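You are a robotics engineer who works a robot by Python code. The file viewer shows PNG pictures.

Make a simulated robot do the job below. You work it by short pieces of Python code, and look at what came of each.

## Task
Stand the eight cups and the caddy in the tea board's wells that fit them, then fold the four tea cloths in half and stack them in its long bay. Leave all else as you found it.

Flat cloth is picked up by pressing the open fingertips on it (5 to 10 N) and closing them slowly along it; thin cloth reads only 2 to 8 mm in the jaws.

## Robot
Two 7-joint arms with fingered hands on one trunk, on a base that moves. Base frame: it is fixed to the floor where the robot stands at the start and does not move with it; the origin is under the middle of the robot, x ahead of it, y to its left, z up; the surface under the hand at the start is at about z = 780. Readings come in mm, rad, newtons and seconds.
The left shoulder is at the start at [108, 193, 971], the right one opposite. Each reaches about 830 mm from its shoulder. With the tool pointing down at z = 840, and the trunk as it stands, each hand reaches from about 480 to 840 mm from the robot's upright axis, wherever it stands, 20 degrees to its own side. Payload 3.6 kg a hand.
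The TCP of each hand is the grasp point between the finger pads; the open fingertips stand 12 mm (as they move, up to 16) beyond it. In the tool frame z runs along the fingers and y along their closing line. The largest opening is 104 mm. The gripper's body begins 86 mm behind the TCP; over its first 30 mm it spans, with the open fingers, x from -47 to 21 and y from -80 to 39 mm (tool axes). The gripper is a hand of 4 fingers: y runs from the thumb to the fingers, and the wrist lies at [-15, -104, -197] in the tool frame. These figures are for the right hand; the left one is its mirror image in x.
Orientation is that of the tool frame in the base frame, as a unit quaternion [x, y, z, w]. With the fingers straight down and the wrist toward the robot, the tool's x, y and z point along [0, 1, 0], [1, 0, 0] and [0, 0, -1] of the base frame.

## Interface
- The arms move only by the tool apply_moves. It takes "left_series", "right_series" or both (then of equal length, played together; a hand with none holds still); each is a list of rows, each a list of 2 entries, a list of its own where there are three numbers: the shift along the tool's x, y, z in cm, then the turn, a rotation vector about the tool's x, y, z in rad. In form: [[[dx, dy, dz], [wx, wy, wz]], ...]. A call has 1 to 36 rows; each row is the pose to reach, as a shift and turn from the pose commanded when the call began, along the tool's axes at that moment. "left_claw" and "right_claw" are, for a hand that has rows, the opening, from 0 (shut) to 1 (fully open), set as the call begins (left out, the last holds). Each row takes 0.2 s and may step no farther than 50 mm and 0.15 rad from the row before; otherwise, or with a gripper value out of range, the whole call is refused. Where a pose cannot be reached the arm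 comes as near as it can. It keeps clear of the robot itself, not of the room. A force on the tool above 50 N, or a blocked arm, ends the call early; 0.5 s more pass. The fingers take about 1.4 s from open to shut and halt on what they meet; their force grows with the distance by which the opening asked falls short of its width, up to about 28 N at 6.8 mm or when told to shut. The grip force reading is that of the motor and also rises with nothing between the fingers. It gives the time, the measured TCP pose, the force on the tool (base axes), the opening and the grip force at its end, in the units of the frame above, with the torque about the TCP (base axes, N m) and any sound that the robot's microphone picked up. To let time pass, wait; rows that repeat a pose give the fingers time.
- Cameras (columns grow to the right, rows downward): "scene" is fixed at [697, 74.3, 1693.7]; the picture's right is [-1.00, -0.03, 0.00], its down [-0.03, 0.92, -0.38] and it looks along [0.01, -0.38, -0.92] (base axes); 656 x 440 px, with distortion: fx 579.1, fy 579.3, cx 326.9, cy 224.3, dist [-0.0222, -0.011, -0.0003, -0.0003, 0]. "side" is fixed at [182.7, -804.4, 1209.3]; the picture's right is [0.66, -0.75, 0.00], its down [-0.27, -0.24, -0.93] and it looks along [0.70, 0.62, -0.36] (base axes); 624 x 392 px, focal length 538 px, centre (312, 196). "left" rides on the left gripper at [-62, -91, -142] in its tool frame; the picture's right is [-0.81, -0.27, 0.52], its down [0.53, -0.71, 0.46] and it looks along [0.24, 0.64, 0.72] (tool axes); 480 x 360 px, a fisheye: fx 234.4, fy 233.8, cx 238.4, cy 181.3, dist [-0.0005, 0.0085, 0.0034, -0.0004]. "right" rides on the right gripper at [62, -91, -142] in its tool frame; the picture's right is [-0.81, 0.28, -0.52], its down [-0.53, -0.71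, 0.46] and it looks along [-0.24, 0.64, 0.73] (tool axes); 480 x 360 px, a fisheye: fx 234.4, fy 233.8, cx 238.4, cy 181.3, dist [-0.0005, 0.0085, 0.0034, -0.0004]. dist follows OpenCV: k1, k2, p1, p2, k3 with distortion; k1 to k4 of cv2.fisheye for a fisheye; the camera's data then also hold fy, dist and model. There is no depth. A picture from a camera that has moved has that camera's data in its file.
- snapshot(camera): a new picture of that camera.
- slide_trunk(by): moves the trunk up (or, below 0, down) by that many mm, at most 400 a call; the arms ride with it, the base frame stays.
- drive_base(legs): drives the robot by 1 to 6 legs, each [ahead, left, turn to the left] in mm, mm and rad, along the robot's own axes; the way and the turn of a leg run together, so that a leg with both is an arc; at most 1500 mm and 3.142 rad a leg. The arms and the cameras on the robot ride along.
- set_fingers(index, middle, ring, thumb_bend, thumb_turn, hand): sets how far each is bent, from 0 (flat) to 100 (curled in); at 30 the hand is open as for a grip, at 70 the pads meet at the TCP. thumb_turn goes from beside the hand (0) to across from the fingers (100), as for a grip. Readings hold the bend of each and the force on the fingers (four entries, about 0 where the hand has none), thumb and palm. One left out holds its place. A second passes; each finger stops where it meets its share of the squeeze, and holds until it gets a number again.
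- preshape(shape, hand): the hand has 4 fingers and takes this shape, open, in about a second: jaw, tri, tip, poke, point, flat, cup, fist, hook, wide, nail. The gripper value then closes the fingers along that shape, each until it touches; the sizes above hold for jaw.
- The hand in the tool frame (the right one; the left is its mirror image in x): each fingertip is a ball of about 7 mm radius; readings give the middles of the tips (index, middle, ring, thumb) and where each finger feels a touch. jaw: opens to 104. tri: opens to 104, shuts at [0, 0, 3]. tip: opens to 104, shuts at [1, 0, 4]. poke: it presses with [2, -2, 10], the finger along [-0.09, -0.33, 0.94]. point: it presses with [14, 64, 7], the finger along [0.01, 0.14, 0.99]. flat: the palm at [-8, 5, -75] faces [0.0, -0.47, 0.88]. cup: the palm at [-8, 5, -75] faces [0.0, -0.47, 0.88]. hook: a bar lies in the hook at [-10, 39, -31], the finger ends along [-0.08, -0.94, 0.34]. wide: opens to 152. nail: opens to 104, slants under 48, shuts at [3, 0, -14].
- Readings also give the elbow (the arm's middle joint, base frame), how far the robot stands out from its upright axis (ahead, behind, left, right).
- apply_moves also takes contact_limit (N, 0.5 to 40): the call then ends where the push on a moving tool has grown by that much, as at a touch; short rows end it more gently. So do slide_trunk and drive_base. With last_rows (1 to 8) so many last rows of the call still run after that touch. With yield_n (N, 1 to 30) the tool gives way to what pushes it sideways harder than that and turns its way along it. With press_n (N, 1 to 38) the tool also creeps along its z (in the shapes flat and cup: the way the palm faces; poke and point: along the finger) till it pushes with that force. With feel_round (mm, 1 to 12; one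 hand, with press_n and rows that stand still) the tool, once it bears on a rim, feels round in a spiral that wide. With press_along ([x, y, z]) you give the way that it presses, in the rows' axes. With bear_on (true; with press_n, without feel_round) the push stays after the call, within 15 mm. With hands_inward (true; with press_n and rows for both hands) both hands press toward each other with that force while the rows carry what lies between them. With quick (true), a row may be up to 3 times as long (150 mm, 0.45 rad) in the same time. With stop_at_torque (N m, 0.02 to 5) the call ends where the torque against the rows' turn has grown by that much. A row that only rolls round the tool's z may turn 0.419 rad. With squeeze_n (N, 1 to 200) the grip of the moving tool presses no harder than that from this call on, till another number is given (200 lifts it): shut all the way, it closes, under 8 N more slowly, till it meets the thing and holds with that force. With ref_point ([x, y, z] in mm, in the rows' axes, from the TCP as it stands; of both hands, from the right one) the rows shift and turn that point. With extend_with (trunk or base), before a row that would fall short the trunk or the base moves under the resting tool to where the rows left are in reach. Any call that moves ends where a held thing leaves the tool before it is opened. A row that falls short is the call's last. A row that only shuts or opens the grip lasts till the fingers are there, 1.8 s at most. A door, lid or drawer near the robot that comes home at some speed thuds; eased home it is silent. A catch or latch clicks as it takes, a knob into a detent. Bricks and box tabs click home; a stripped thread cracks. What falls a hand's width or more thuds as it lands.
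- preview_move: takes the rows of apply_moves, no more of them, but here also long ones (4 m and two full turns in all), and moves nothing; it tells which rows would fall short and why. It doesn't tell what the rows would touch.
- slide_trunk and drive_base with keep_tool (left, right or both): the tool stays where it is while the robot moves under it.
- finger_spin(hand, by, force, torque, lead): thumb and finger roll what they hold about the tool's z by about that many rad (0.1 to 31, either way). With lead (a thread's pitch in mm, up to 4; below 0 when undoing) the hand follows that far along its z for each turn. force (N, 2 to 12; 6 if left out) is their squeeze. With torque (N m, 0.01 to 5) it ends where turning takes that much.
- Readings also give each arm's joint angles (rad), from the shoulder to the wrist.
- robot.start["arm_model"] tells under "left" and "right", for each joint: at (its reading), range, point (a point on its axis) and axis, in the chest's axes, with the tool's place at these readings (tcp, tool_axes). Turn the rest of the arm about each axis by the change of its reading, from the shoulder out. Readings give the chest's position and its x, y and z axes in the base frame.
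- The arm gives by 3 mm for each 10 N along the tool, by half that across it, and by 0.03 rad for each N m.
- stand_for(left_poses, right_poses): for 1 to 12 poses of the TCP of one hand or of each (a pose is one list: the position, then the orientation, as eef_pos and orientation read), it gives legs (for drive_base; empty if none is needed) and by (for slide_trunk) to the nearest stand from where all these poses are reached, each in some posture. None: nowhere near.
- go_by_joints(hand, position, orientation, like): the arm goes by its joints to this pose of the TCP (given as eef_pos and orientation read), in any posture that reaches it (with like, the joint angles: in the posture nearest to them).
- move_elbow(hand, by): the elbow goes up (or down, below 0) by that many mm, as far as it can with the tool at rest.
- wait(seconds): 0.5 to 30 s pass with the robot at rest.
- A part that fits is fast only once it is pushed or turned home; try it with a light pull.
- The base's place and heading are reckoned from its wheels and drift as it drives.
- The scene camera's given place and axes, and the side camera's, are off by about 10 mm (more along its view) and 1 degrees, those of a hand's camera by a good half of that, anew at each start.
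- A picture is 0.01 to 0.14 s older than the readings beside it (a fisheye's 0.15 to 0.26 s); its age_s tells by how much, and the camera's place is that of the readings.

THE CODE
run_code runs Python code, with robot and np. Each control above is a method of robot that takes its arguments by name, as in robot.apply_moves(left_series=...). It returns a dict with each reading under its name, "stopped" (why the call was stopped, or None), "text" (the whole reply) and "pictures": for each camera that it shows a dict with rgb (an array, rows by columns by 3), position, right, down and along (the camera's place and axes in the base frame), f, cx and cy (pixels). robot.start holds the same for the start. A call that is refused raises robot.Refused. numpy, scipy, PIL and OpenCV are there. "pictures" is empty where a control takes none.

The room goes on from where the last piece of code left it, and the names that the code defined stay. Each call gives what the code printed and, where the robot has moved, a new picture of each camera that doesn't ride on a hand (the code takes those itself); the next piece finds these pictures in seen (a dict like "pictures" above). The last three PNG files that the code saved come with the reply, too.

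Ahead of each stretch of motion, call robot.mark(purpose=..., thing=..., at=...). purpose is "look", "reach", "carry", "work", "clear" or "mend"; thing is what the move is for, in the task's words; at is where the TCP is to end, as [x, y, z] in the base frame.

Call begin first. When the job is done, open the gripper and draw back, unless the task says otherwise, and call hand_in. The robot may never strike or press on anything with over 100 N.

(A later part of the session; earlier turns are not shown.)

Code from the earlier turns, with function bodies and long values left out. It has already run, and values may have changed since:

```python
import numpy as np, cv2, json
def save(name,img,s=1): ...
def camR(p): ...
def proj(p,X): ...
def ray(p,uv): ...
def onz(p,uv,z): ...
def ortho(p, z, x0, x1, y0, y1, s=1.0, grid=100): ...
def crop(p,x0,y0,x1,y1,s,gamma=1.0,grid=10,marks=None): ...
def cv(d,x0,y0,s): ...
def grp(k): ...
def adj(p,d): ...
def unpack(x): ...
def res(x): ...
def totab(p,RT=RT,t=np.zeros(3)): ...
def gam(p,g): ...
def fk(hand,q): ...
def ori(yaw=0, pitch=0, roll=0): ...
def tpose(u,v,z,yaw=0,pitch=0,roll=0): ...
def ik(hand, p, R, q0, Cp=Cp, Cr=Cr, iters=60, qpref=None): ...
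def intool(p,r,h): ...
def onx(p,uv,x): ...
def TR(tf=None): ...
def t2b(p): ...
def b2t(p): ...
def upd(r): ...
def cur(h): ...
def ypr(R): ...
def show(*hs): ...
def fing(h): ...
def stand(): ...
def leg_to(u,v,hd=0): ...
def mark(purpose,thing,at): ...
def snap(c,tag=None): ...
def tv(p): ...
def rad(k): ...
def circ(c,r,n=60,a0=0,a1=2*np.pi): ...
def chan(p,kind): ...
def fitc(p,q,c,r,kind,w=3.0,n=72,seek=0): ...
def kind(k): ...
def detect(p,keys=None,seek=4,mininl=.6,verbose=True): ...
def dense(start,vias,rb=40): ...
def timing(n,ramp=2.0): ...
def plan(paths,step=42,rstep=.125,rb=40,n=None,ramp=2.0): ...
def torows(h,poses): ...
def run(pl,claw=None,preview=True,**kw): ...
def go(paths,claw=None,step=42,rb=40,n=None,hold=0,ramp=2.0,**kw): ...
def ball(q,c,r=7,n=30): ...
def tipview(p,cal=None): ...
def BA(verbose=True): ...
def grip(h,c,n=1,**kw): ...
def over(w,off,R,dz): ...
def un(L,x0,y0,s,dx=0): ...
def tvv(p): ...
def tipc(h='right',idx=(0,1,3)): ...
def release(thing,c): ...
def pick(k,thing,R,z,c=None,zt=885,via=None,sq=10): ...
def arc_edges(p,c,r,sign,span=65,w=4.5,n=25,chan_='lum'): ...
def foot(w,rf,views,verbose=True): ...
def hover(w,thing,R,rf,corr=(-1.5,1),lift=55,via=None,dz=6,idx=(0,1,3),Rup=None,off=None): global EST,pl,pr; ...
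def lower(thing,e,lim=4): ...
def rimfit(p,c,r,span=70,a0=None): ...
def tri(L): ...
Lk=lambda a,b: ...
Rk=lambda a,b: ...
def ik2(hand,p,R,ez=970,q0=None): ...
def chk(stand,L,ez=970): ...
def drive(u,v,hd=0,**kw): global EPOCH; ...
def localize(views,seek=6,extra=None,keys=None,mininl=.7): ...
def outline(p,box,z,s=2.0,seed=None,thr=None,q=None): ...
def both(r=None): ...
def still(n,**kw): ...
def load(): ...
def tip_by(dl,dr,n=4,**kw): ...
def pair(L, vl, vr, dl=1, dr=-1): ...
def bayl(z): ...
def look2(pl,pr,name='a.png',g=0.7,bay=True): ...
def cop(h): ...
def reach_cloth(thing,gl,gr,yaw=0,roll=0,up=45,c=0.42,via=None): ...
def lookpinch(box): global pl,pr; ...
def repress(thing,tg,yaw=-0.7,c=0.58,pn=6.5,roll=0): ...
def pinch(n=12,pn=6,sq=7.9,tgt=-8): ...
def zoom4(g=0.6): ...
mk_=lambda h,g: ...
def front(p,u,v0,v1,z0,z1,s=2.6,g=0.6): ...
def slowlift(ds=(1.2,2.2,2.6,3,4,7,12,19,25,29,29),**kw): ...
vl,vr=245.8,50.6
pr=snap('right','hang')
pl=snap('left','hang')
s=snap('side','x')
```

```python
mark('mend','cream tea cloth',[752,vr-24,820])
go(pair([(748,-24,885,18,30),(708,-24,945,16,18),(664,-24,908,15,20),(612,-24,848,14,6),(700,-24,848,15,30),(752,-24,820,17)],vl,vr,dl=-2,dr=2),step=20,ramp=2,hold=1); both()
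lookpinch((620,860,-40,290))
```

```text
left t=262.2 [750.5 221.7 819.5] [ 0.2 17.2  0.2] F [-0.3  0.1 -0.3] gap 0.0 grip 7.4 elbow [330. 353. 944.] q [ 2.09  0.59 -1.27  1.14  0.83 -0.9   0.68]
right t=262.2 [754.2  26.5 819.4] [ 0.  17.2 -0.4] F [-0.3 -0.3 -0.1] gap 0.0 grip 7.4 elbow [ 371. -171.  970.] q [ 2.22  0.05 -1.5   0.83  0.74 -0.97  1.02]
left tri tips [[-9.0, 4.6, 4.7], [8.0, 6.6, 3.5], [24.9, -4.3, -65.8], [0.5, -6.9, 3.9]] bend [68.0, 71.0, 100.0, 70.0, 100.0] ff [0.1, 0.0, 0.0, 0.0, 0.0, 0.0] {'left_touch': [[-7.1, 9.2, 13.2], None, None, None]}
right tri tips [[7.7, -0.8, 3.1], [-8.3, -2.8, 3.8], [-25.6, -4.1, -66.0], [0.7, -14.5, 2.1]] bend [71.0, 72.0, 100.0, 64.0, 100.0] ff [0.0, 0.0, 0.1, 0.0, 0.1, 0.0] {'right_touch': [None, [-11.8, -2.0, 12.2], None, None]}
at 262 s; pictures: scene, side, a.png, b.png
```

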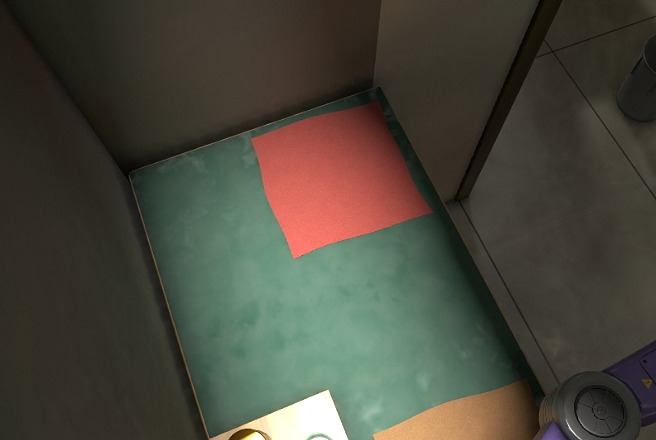

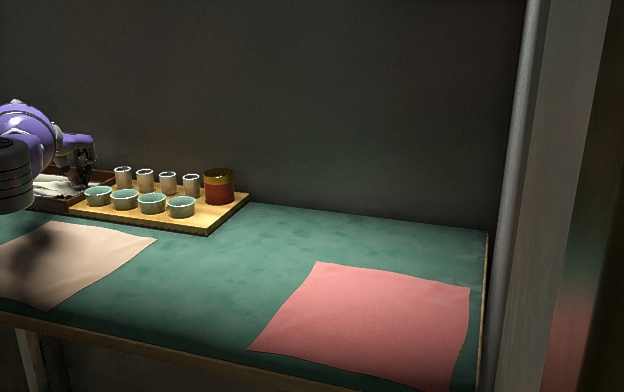

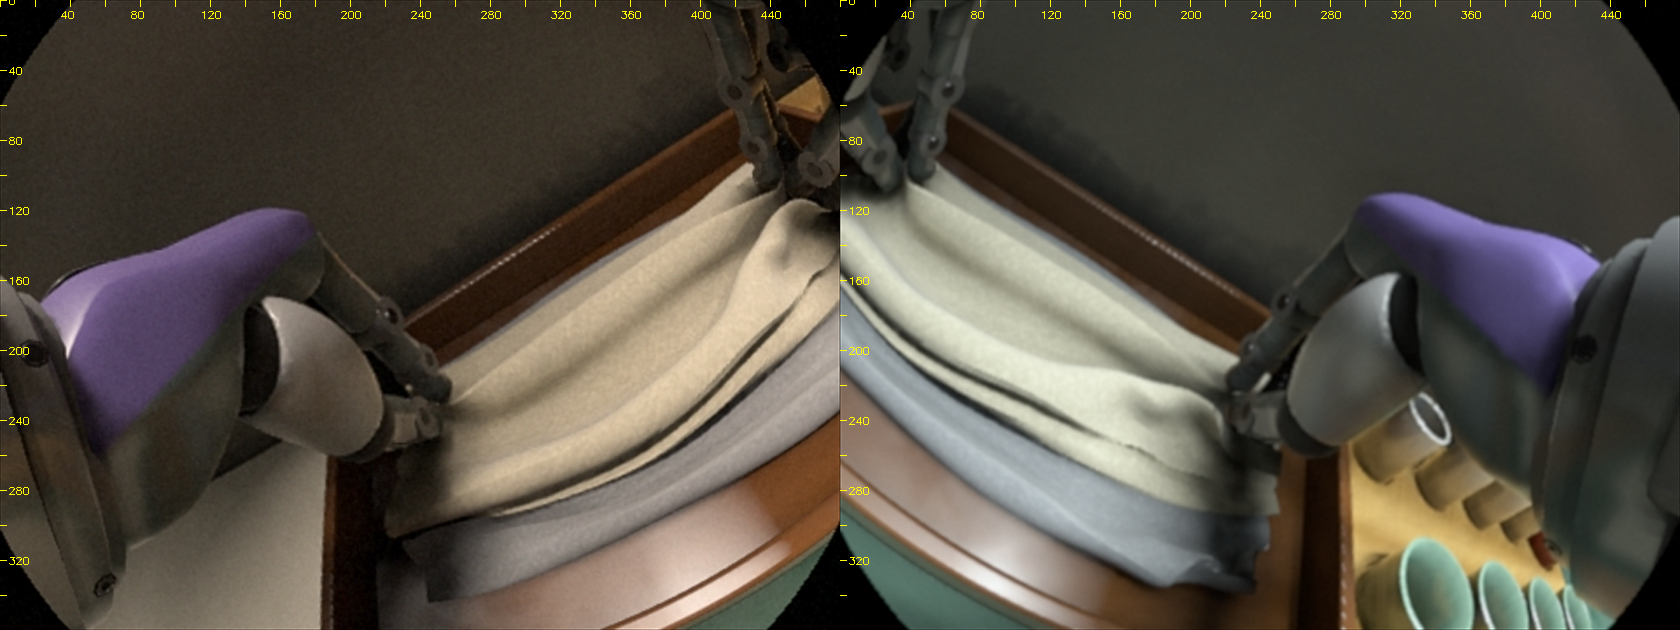

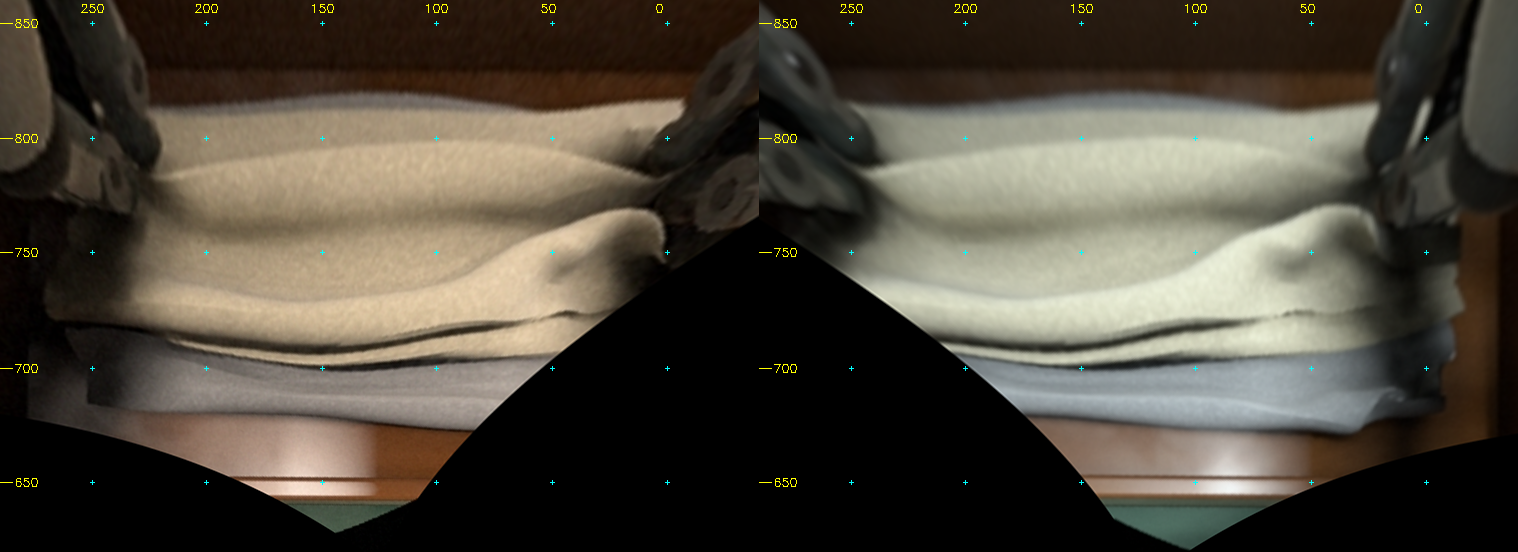

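```python
mark('mend','cream tea cloth',[765,vr-24,990])
go(pair([(738,-24,900,18,40),(765,-24,990,30)],vl,vr,dl=-3,dr=3),step=22,ramp=2,hold=2); both()
pr=snap('right','hang'); pl=snap('left','hang'); look2(pl,pr,bay=False,g=0.55)
s=snap('side','x'); save('c.png',crop(s,15,90,135,215,8,0.6,10))
```

```text
left t=264.9 [762.1 221.4 990. ] [ 0.2 30.1 -0.1] F [-0.1  0.  -0.8] gap 0.0 grip 8.1 elbow [ 330.  354. 1004.] q [ 2.31  0.6  -1.21  1.17  0.81 -0.96  0.65]
right t=264.9 [768.1  27.1 990.8] [-0.4 30.2  0.2] F [-0.4  0.2 -0.2] gap 0.0 grip 7.9 elbow [ 364. -169. 1044.] q [ 2.46  0.05 -1.47  0.84  0.73 -1.01  1.  ]
left tri tips [[-9.0, 4.6, 4.7], [8.0, 6.6, 3.5], [24.9, -4.3, -65.8], [0.5, -6.9, 3.9]] bend [68.0, 71.0, 100.0, 70.0, 100.0] ff [0.0, 0.0, 0.0, 0.0, 0.1, 0.1] {'left_touch': [[-7.1, 9.2, 13.2], None, None, None]}
right tri tips [[7.7, -0.8, 3.1], [-8.3, -2.8, 3.8], [-25.6, -4.1, -66.0], [0.7, -14.5, 2.1]] bend [71.0, 72.0, 100.0, 64.0, 100.0] ff [0.0, 0.1, 0.1, 0.0, 0.0, 0.1] {'right_touch': [None, [-11.8, -2.0, 12.2], None, None]}
at 267 s; pictures: scene, side, a.png, c.png
```

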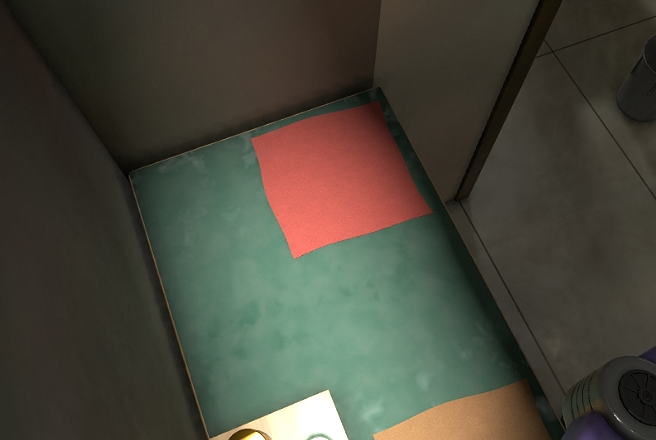

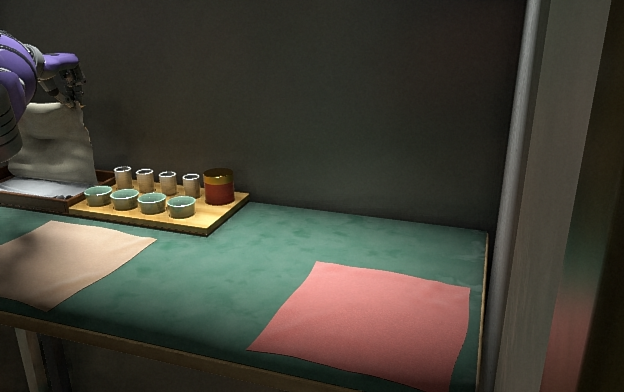

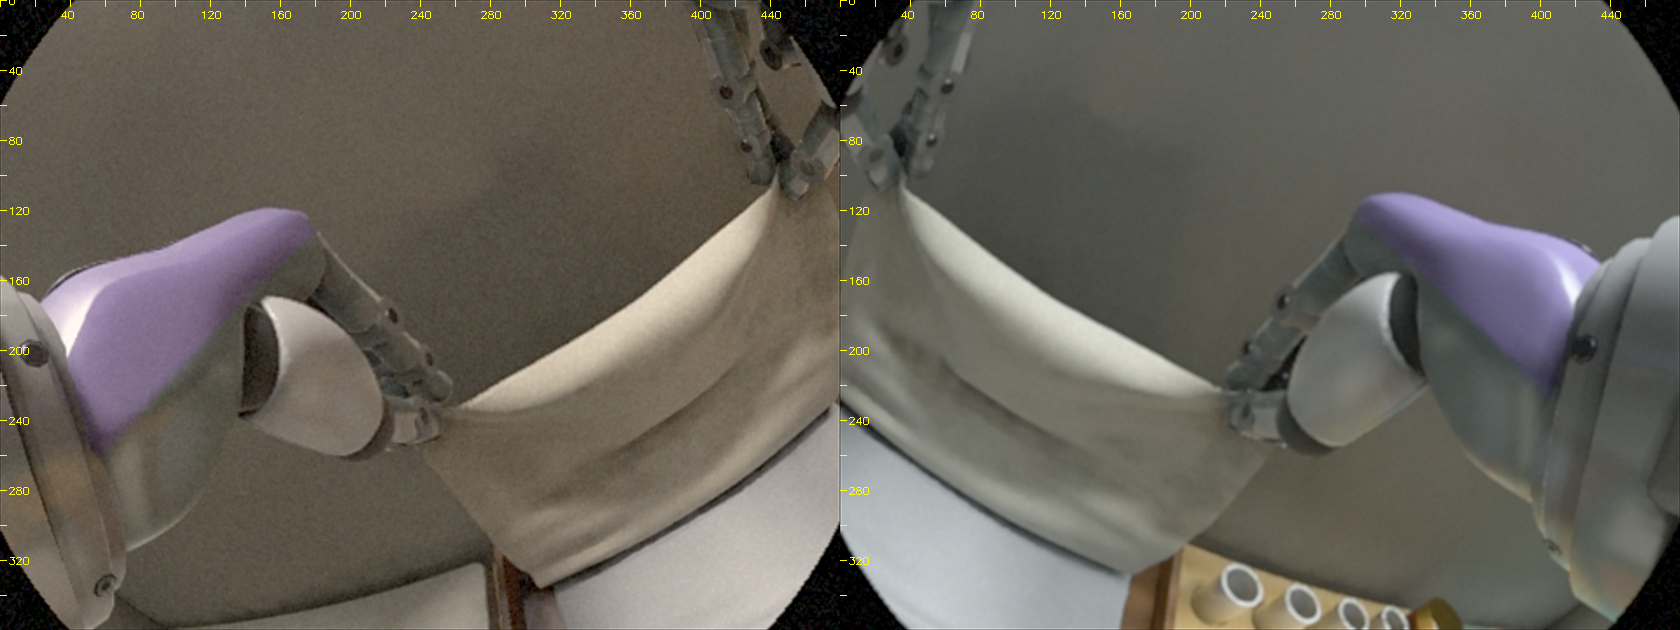

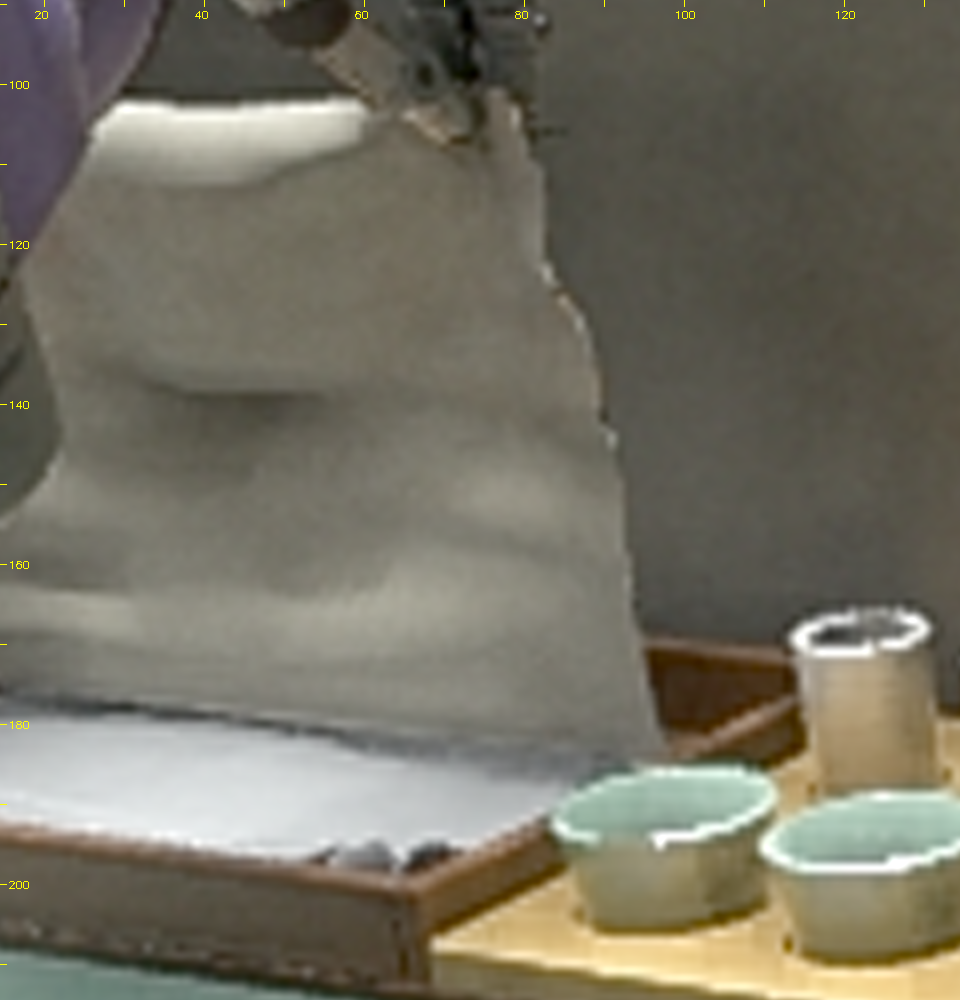

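```python
mark('work','cream tea cloth',[640,vr-24,882])
go(pair([(724,-24,962,24,20),(680,-24,920,18,20),(640,-24,882,15)],vl,vr,dl=-3,dr=3),step=18,ramp=2,hold=2); both()
lookpinch((620,860,-40,290))
s=snap('side','x'); save('c.png',crop(s,15,130,135,215,10,0.6,10))
```

```text
left t=270.5 [636.5 221.9 882.5] [ 0.  15.   0.1] F [-0.1  0.1 -0.8] gap 0.0 grip 8.0 elbow [277. 424. 971.] q [ 2.17  0.88 -1.25  1.73  0.88 -1.21  0.87]
right t=270.5 [642.5  26.5 881.9] [-0.1 14.9 -0.1] F [-0.2 -0.5 -0.2] gap 0.0 grip 7.7 elbow [ 363. -246. 1007.] q [ 2.33  0.29 -1.47  1.5   0.79 -1.37  1.25]
left tri tips [[-9.0, 4.6, 4.7], [8.0, 6.6, 3.5], [24.9, -4.3, -65.8], [0.5, -6.9, 3.9]] bend [68.0, 71.0, 100.0, 70.0, 100.0] ff [0.0, 0.0, 0.0, 0.1, 0.0, 0.1] {'left_touch': [[-7.1, 9.2, 13.2], None, None, None]}
right tri tips [[7.7, -0.8, 3.1], [-8.3, -2.8, 3.8], [-25.6, -4.1, -66.0], [0.7, -14.5, 2.1]] bend [71.0, 72.0, 100.0, 64.0, 100.0] ff [0.0, 0.0, 0.0, 0.0, 0.0, 0.0] {'right_touch': [None, [-11.8, -2.0, 12.2], None, None]}
at 271 s; pictures: scene, side, a.png, b.png, c.png
```

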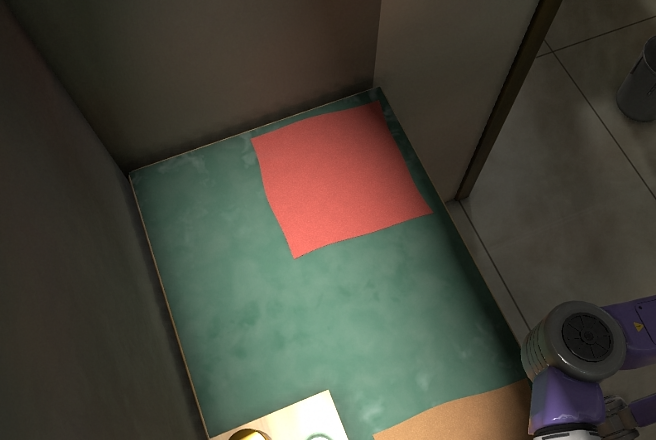

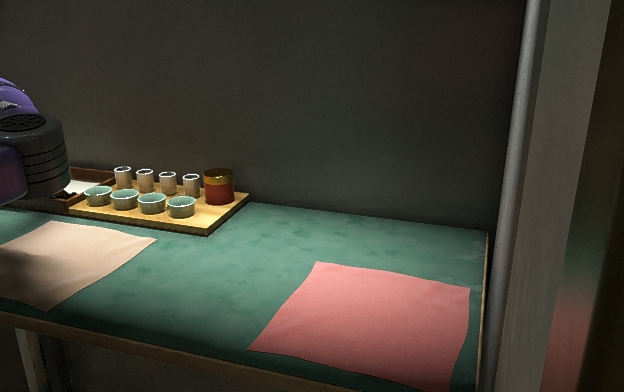

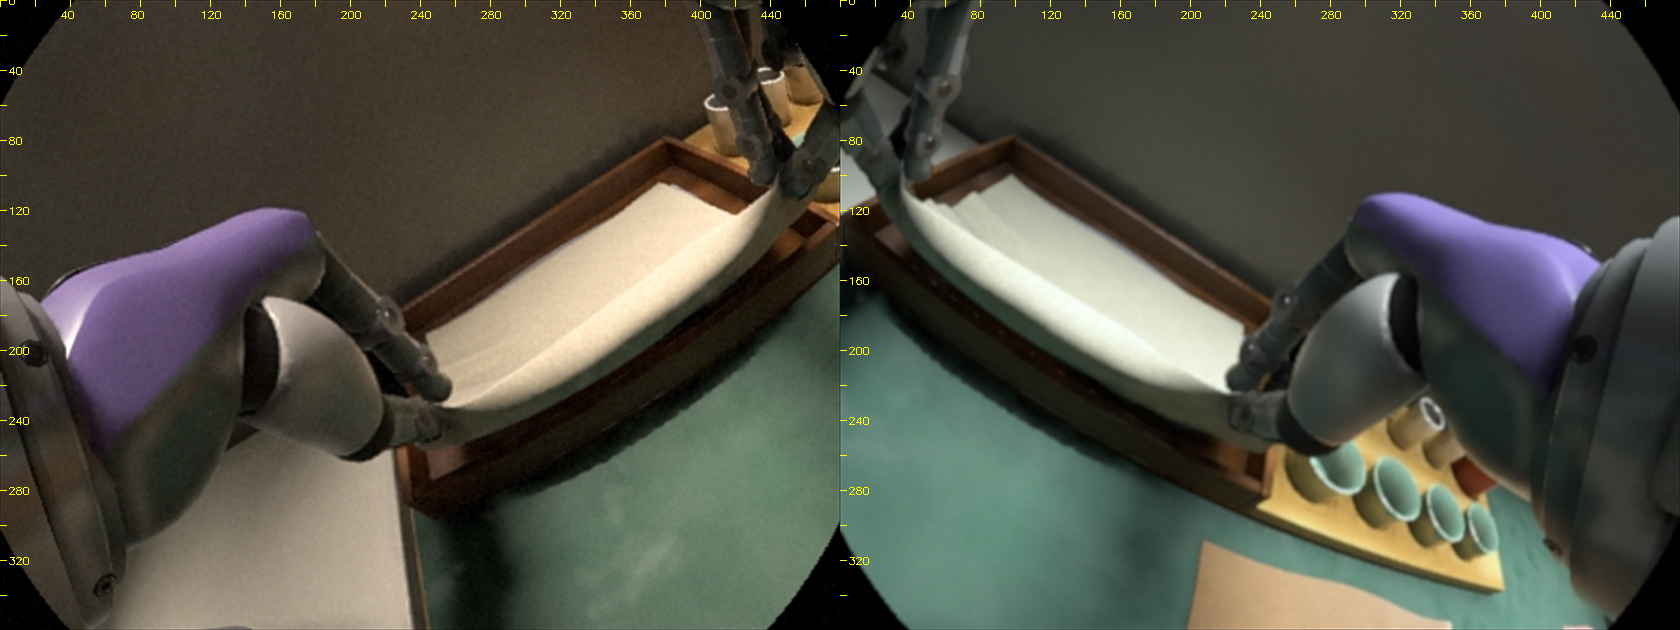

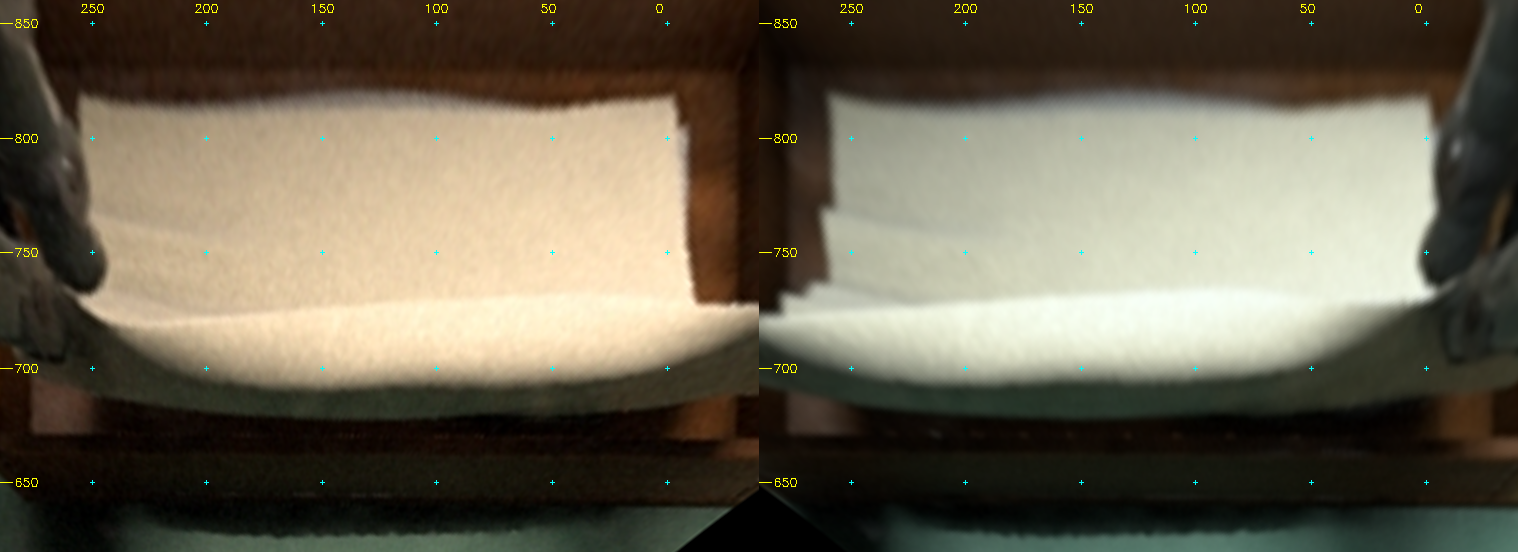

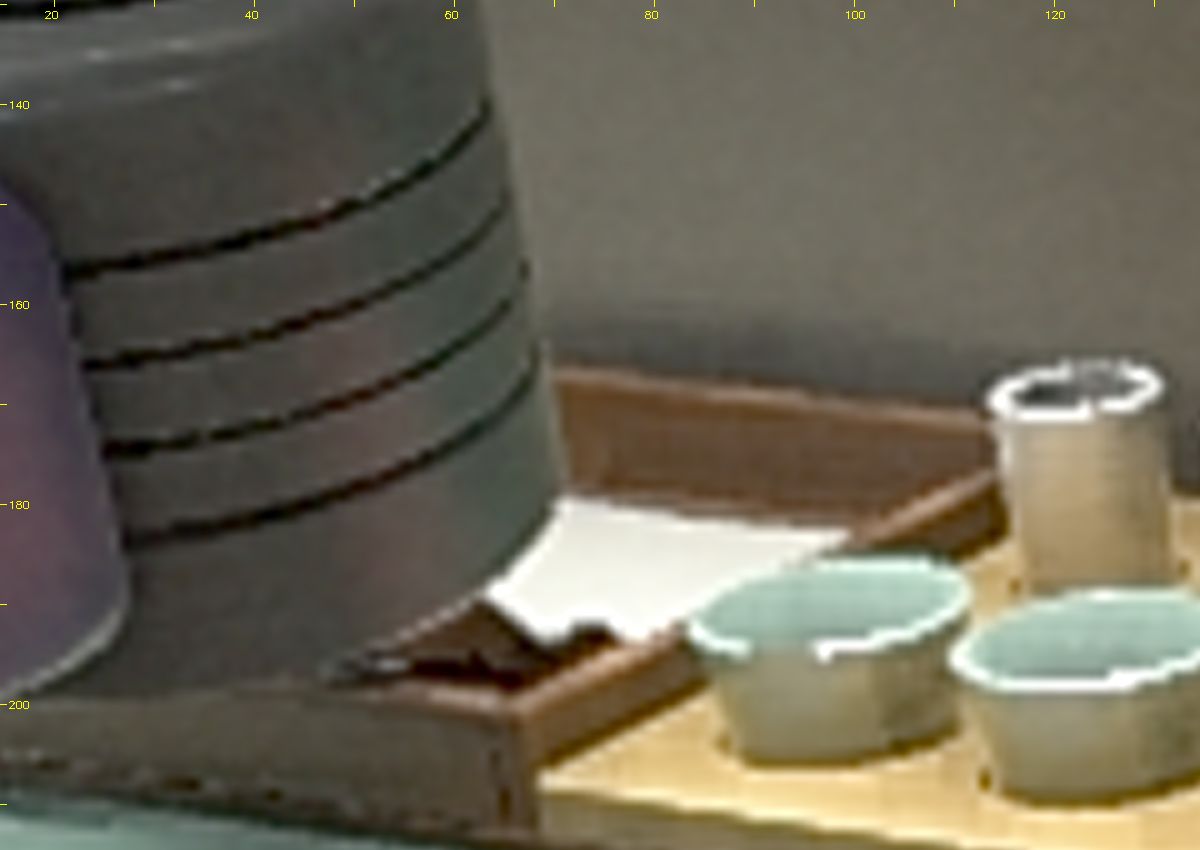

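```python
q=tvv(s)
def onv(q,uv,v):
    d=ray(q,uv); o=np.asarray(q['position'],float); return o+d*(v-o[1])/d[1]
for uv in [(63,189.5),(66,192),(69,193.8),(73,192),(78,193.5),(98,183)]: print(uv,onv(q,uv,-4).round(1))
save('a.png',np.hstack([crop(pr,20,85,130,160,7.5,0.9,10),crop(pl,370,85,480,160,7.5,0.9,10)]))
```

```text
(63, 189.5) [664.1  -4.  825.2]
(66, 192) [670.8  -4.  817.3]
(69, 193.8) [678.   -4.  810.8]
(73, 192) [689.7  -4.  810.5]
(78, 193.5) [702.8  -4.  802.4]
(98, 183) [767.1  -4.  803.9]
at 271 s; pictures: a.png
```

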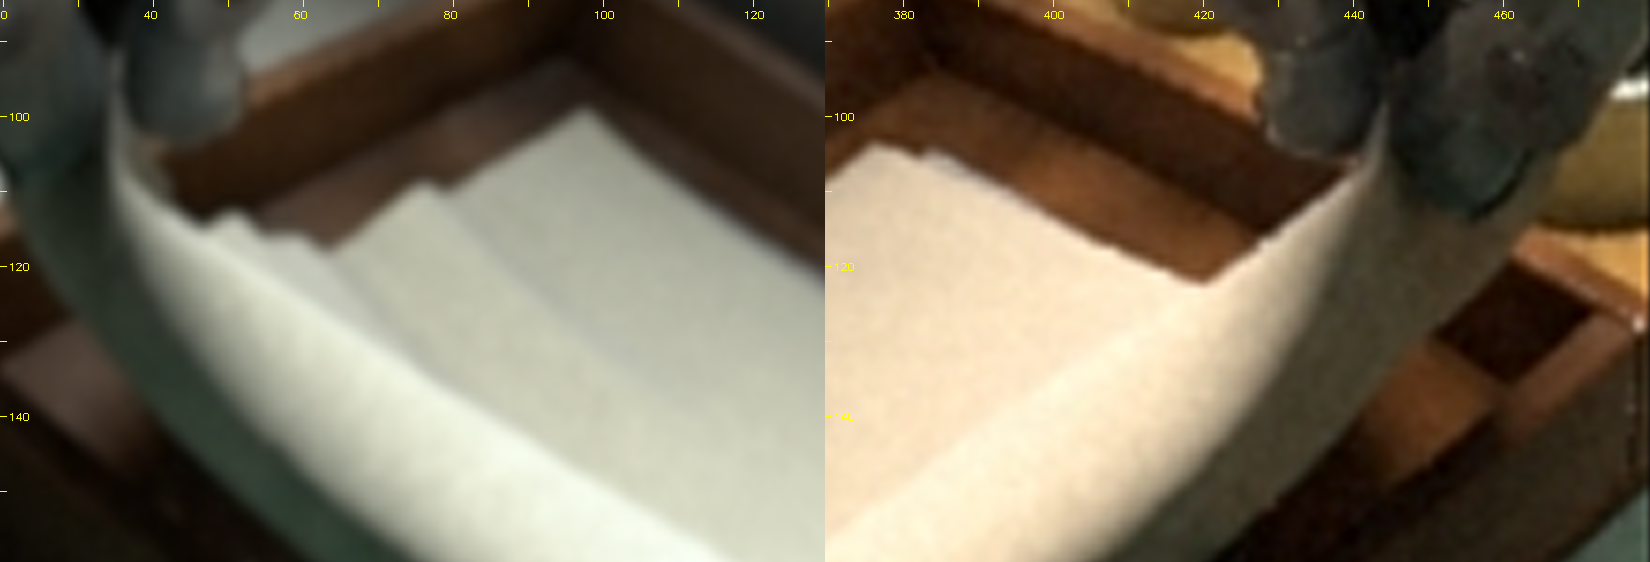

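```python
mark('work','cream tea cloth',[758,vr-24,815])
go(pair([(642,-24,868,15,6),(700,-24,868,15,25),(738,-24,836,15,15),(758,-24,815,16)],vl,vr,dl=-2,dr=2),step=14,ramp=2,hold=1); both()
lookpinch((620,860,-40,290))
s=snap('side','x'); save('c.png',crop(s,15,130,135,215,10,0.6,10))
```

```text
left t=274.0 [755.9 221.8 814.7] [-0.1 15.8  0.1] F [-0.3  0.3 -0.2] gap 0.0 grip 7.8 elbow [335. 344. 947.] q [ 2.11  0.56 -1.29  1.08  0.87 -0.89  0.63]
right t=274.0 [759.8  27.4 814.7] [ 0.2 16.  -0.1] F [-0.2 -0.4  0.5] gap 0.0 grip 7.9 elbow [ 370. -157.  970.] q [ 2.22  0.01 -1.49  0.73  0.78 -0.95  0.95]
left tri tips [[-9.0, 4.6, 4.7], [8.0, 6.6, 3.5], [24.9, -4.3, -65.8], [0.5, -6.9, 3.9]] bend [68.0, 71.0, 100.0, 70.0, 100.0] ff [0.0, 0.0, 0.0, 0.1, 0.0, 0.1] {'left_touch': [[-7.1, 9.2, 13.2], None, None, None]}
right tri tips [[7.7, -0.8, 3.1], [-8.3, -2.8, 3.8], [-25.6, -4.1, -66.0], [0.7, -14.5, 2.1]] bend [71.0, 72.0, 100.0, 64.0, 100.0] ff [0.0, 0.0, 0.0, 0.1, 0.0, 0.1] {'right_touch': [None, [-11.8, -2.0, 12.2], None, None]}
at 274 s; pictures: scene, side, a.png, b.png, c.png
```

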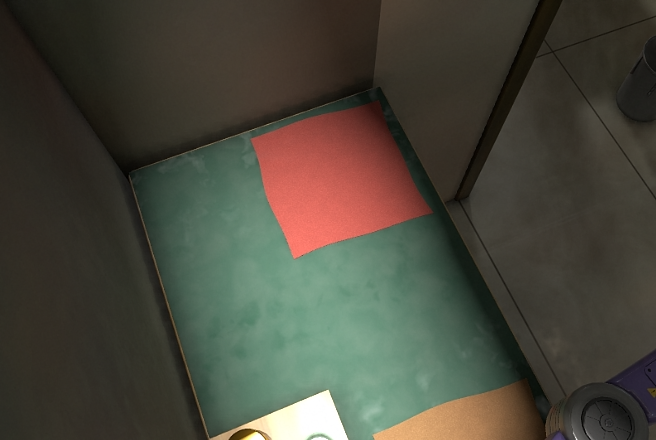

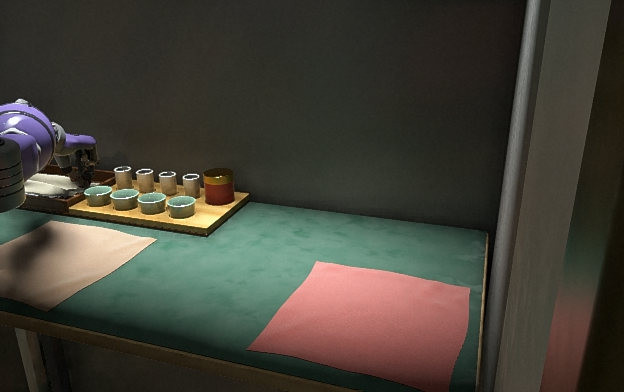

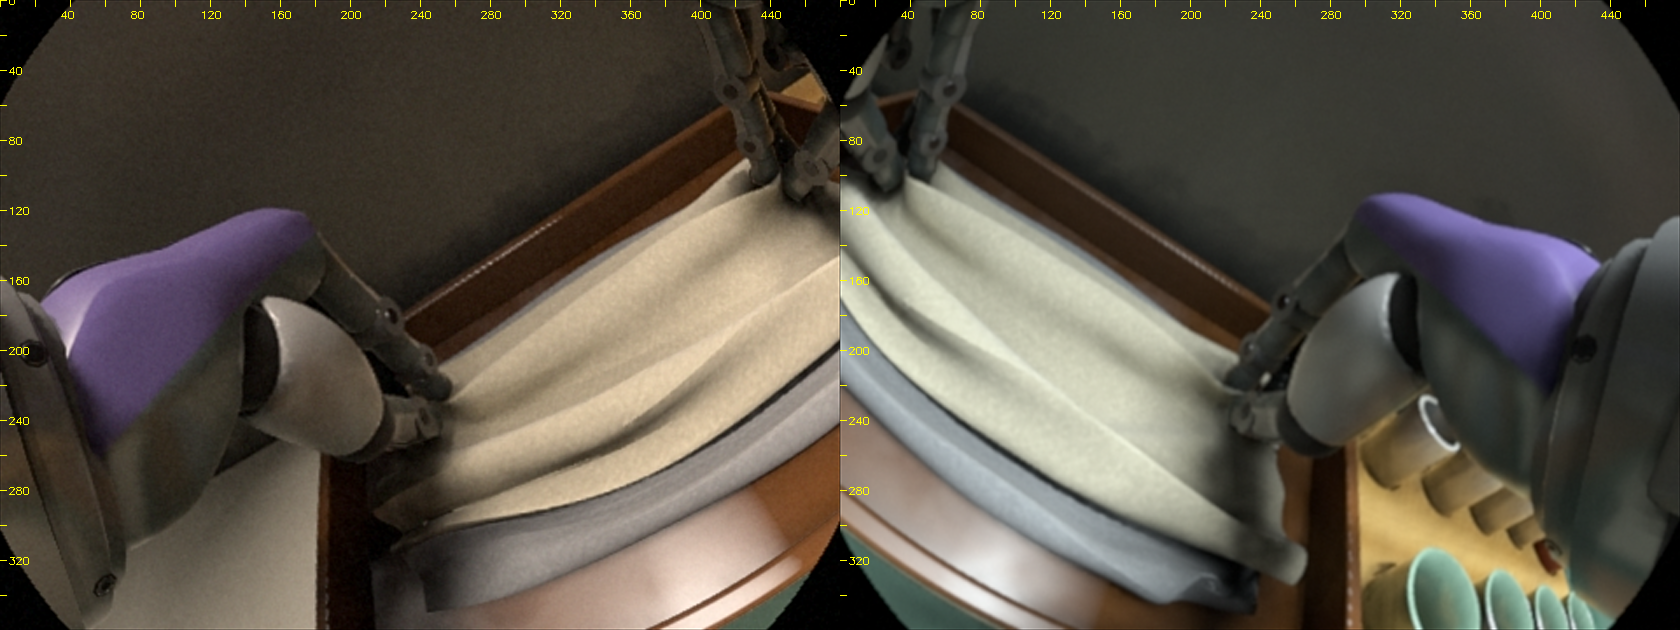

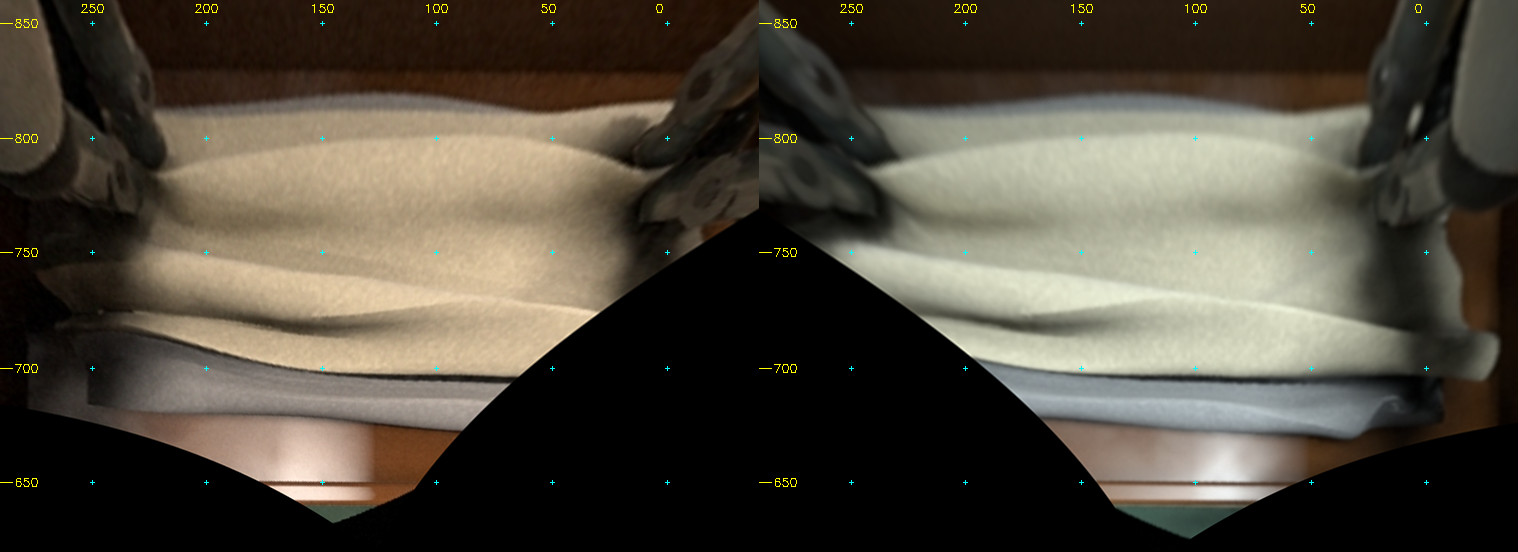

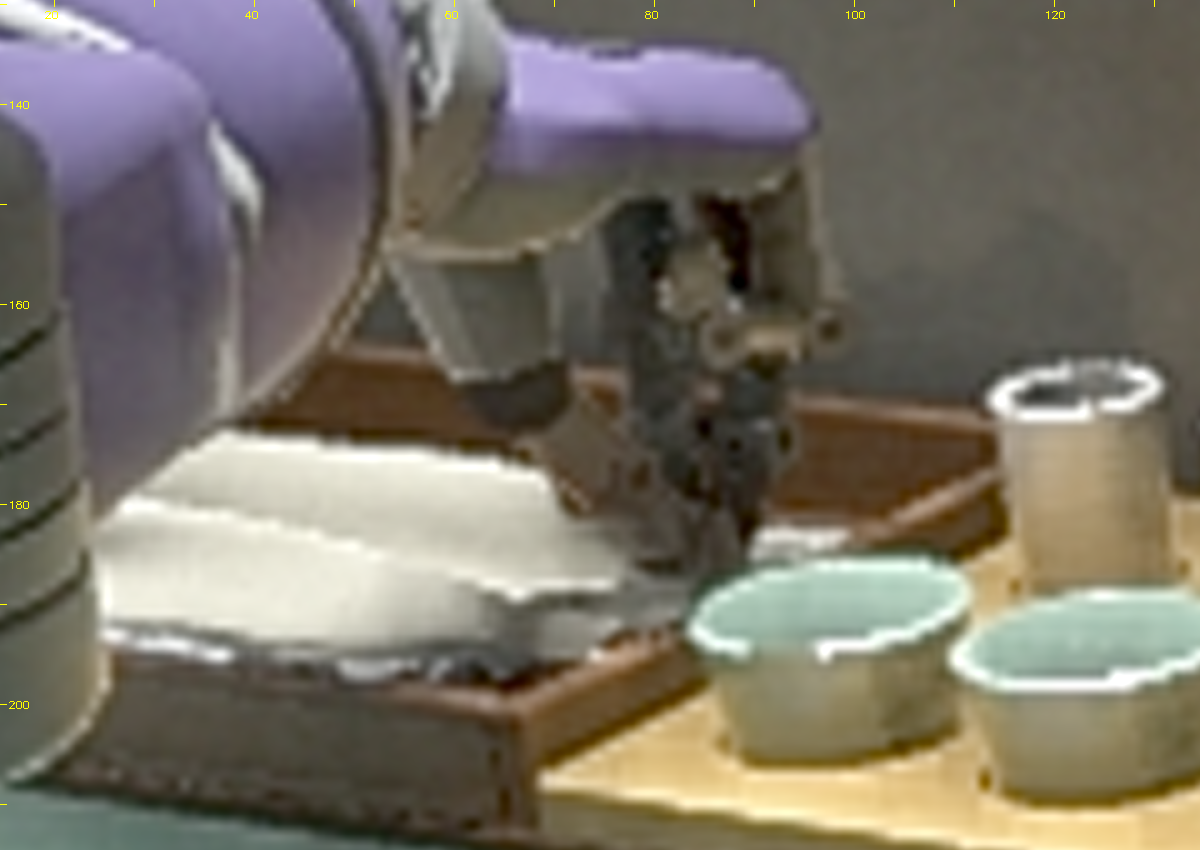

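```python
mark('work','cream tea cloth',[779,vr-24,812])
go(pair([(779,-24,812,21)],vl,vr,dl=1,dr=0),step=7,ramp=1.5)
mark('clear','cream tea cloth',[700,vr-40,890])
still(2,left_claw=.26,right_claw=.26,squeeze_n=14)
go(pair([(776,-24,858,21,30),(700,-44,892,12)],vl,vr,dl=1,dr=0),step=28,ramp=2,hold=1); both()
pr=snap('right','bay'); pl=snap('left','bay'); look2(pl,pr,bay=False,g=0.7)
save('b.png',np.hstack([ortho(tv(p),795,620,860,-40,290,2.3,50) for p in (pl,pr)]))
s=snap('side','x'); save('c.png',crop(s,0,130,135,215,10,0.6,10))
```

```text
left t=278.5 [700.8 202.  891.3] [ 0.2 12.1 -0.1] F [ 0.1  0.1 -0.8] gap 27.0 grip 0.0 elbow [324. 367. 981.] q [ 2.23  0.65 -1.25  1.34  0.94 -1.19  0.7 ]
right t=278.5 [699.8   7.3 892.4] [ 0.1 11.9  0.3] F [-0.1 -0.2  0.1] gap 26.6 grip 0.2 elbow [ 367. -219. 1013.] q [ 2.35  0.21 -1.44  1.14  0.9  -1.25  1.  ]
left tri tips [[-8.1, 21.2, 3.9], [9.0, 21.5, 3.9], [25.1, -7.1, -55.9], [0.0, -21.2, 3.4]] bend [60.0, 59.0, 95.0, 60.0, 100.0] ff [0.1, 0.1, 0.1, 0.1, 0.0, 0.0] {'left_touch': [[-7.1, 9.2, 13.2], None, None, None]}
right tri tips [[8.6, 19.9, 4.8], [-8.8, 21.1, 4.5], [-24.5, -6.8, -55.6], [0.4, -21.5, 3.1]] bend [60.0, 59.0, 95.0, 60.0, 100.0] ff [0.0, 0.0, 0.1, 0.0, 0.1, 0.0] {'right_touch': [None, [-11.8, -2.0, 12.2], None, None]}
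at 279 s; pictures: scene, side, a.png, b.png, c.png
```

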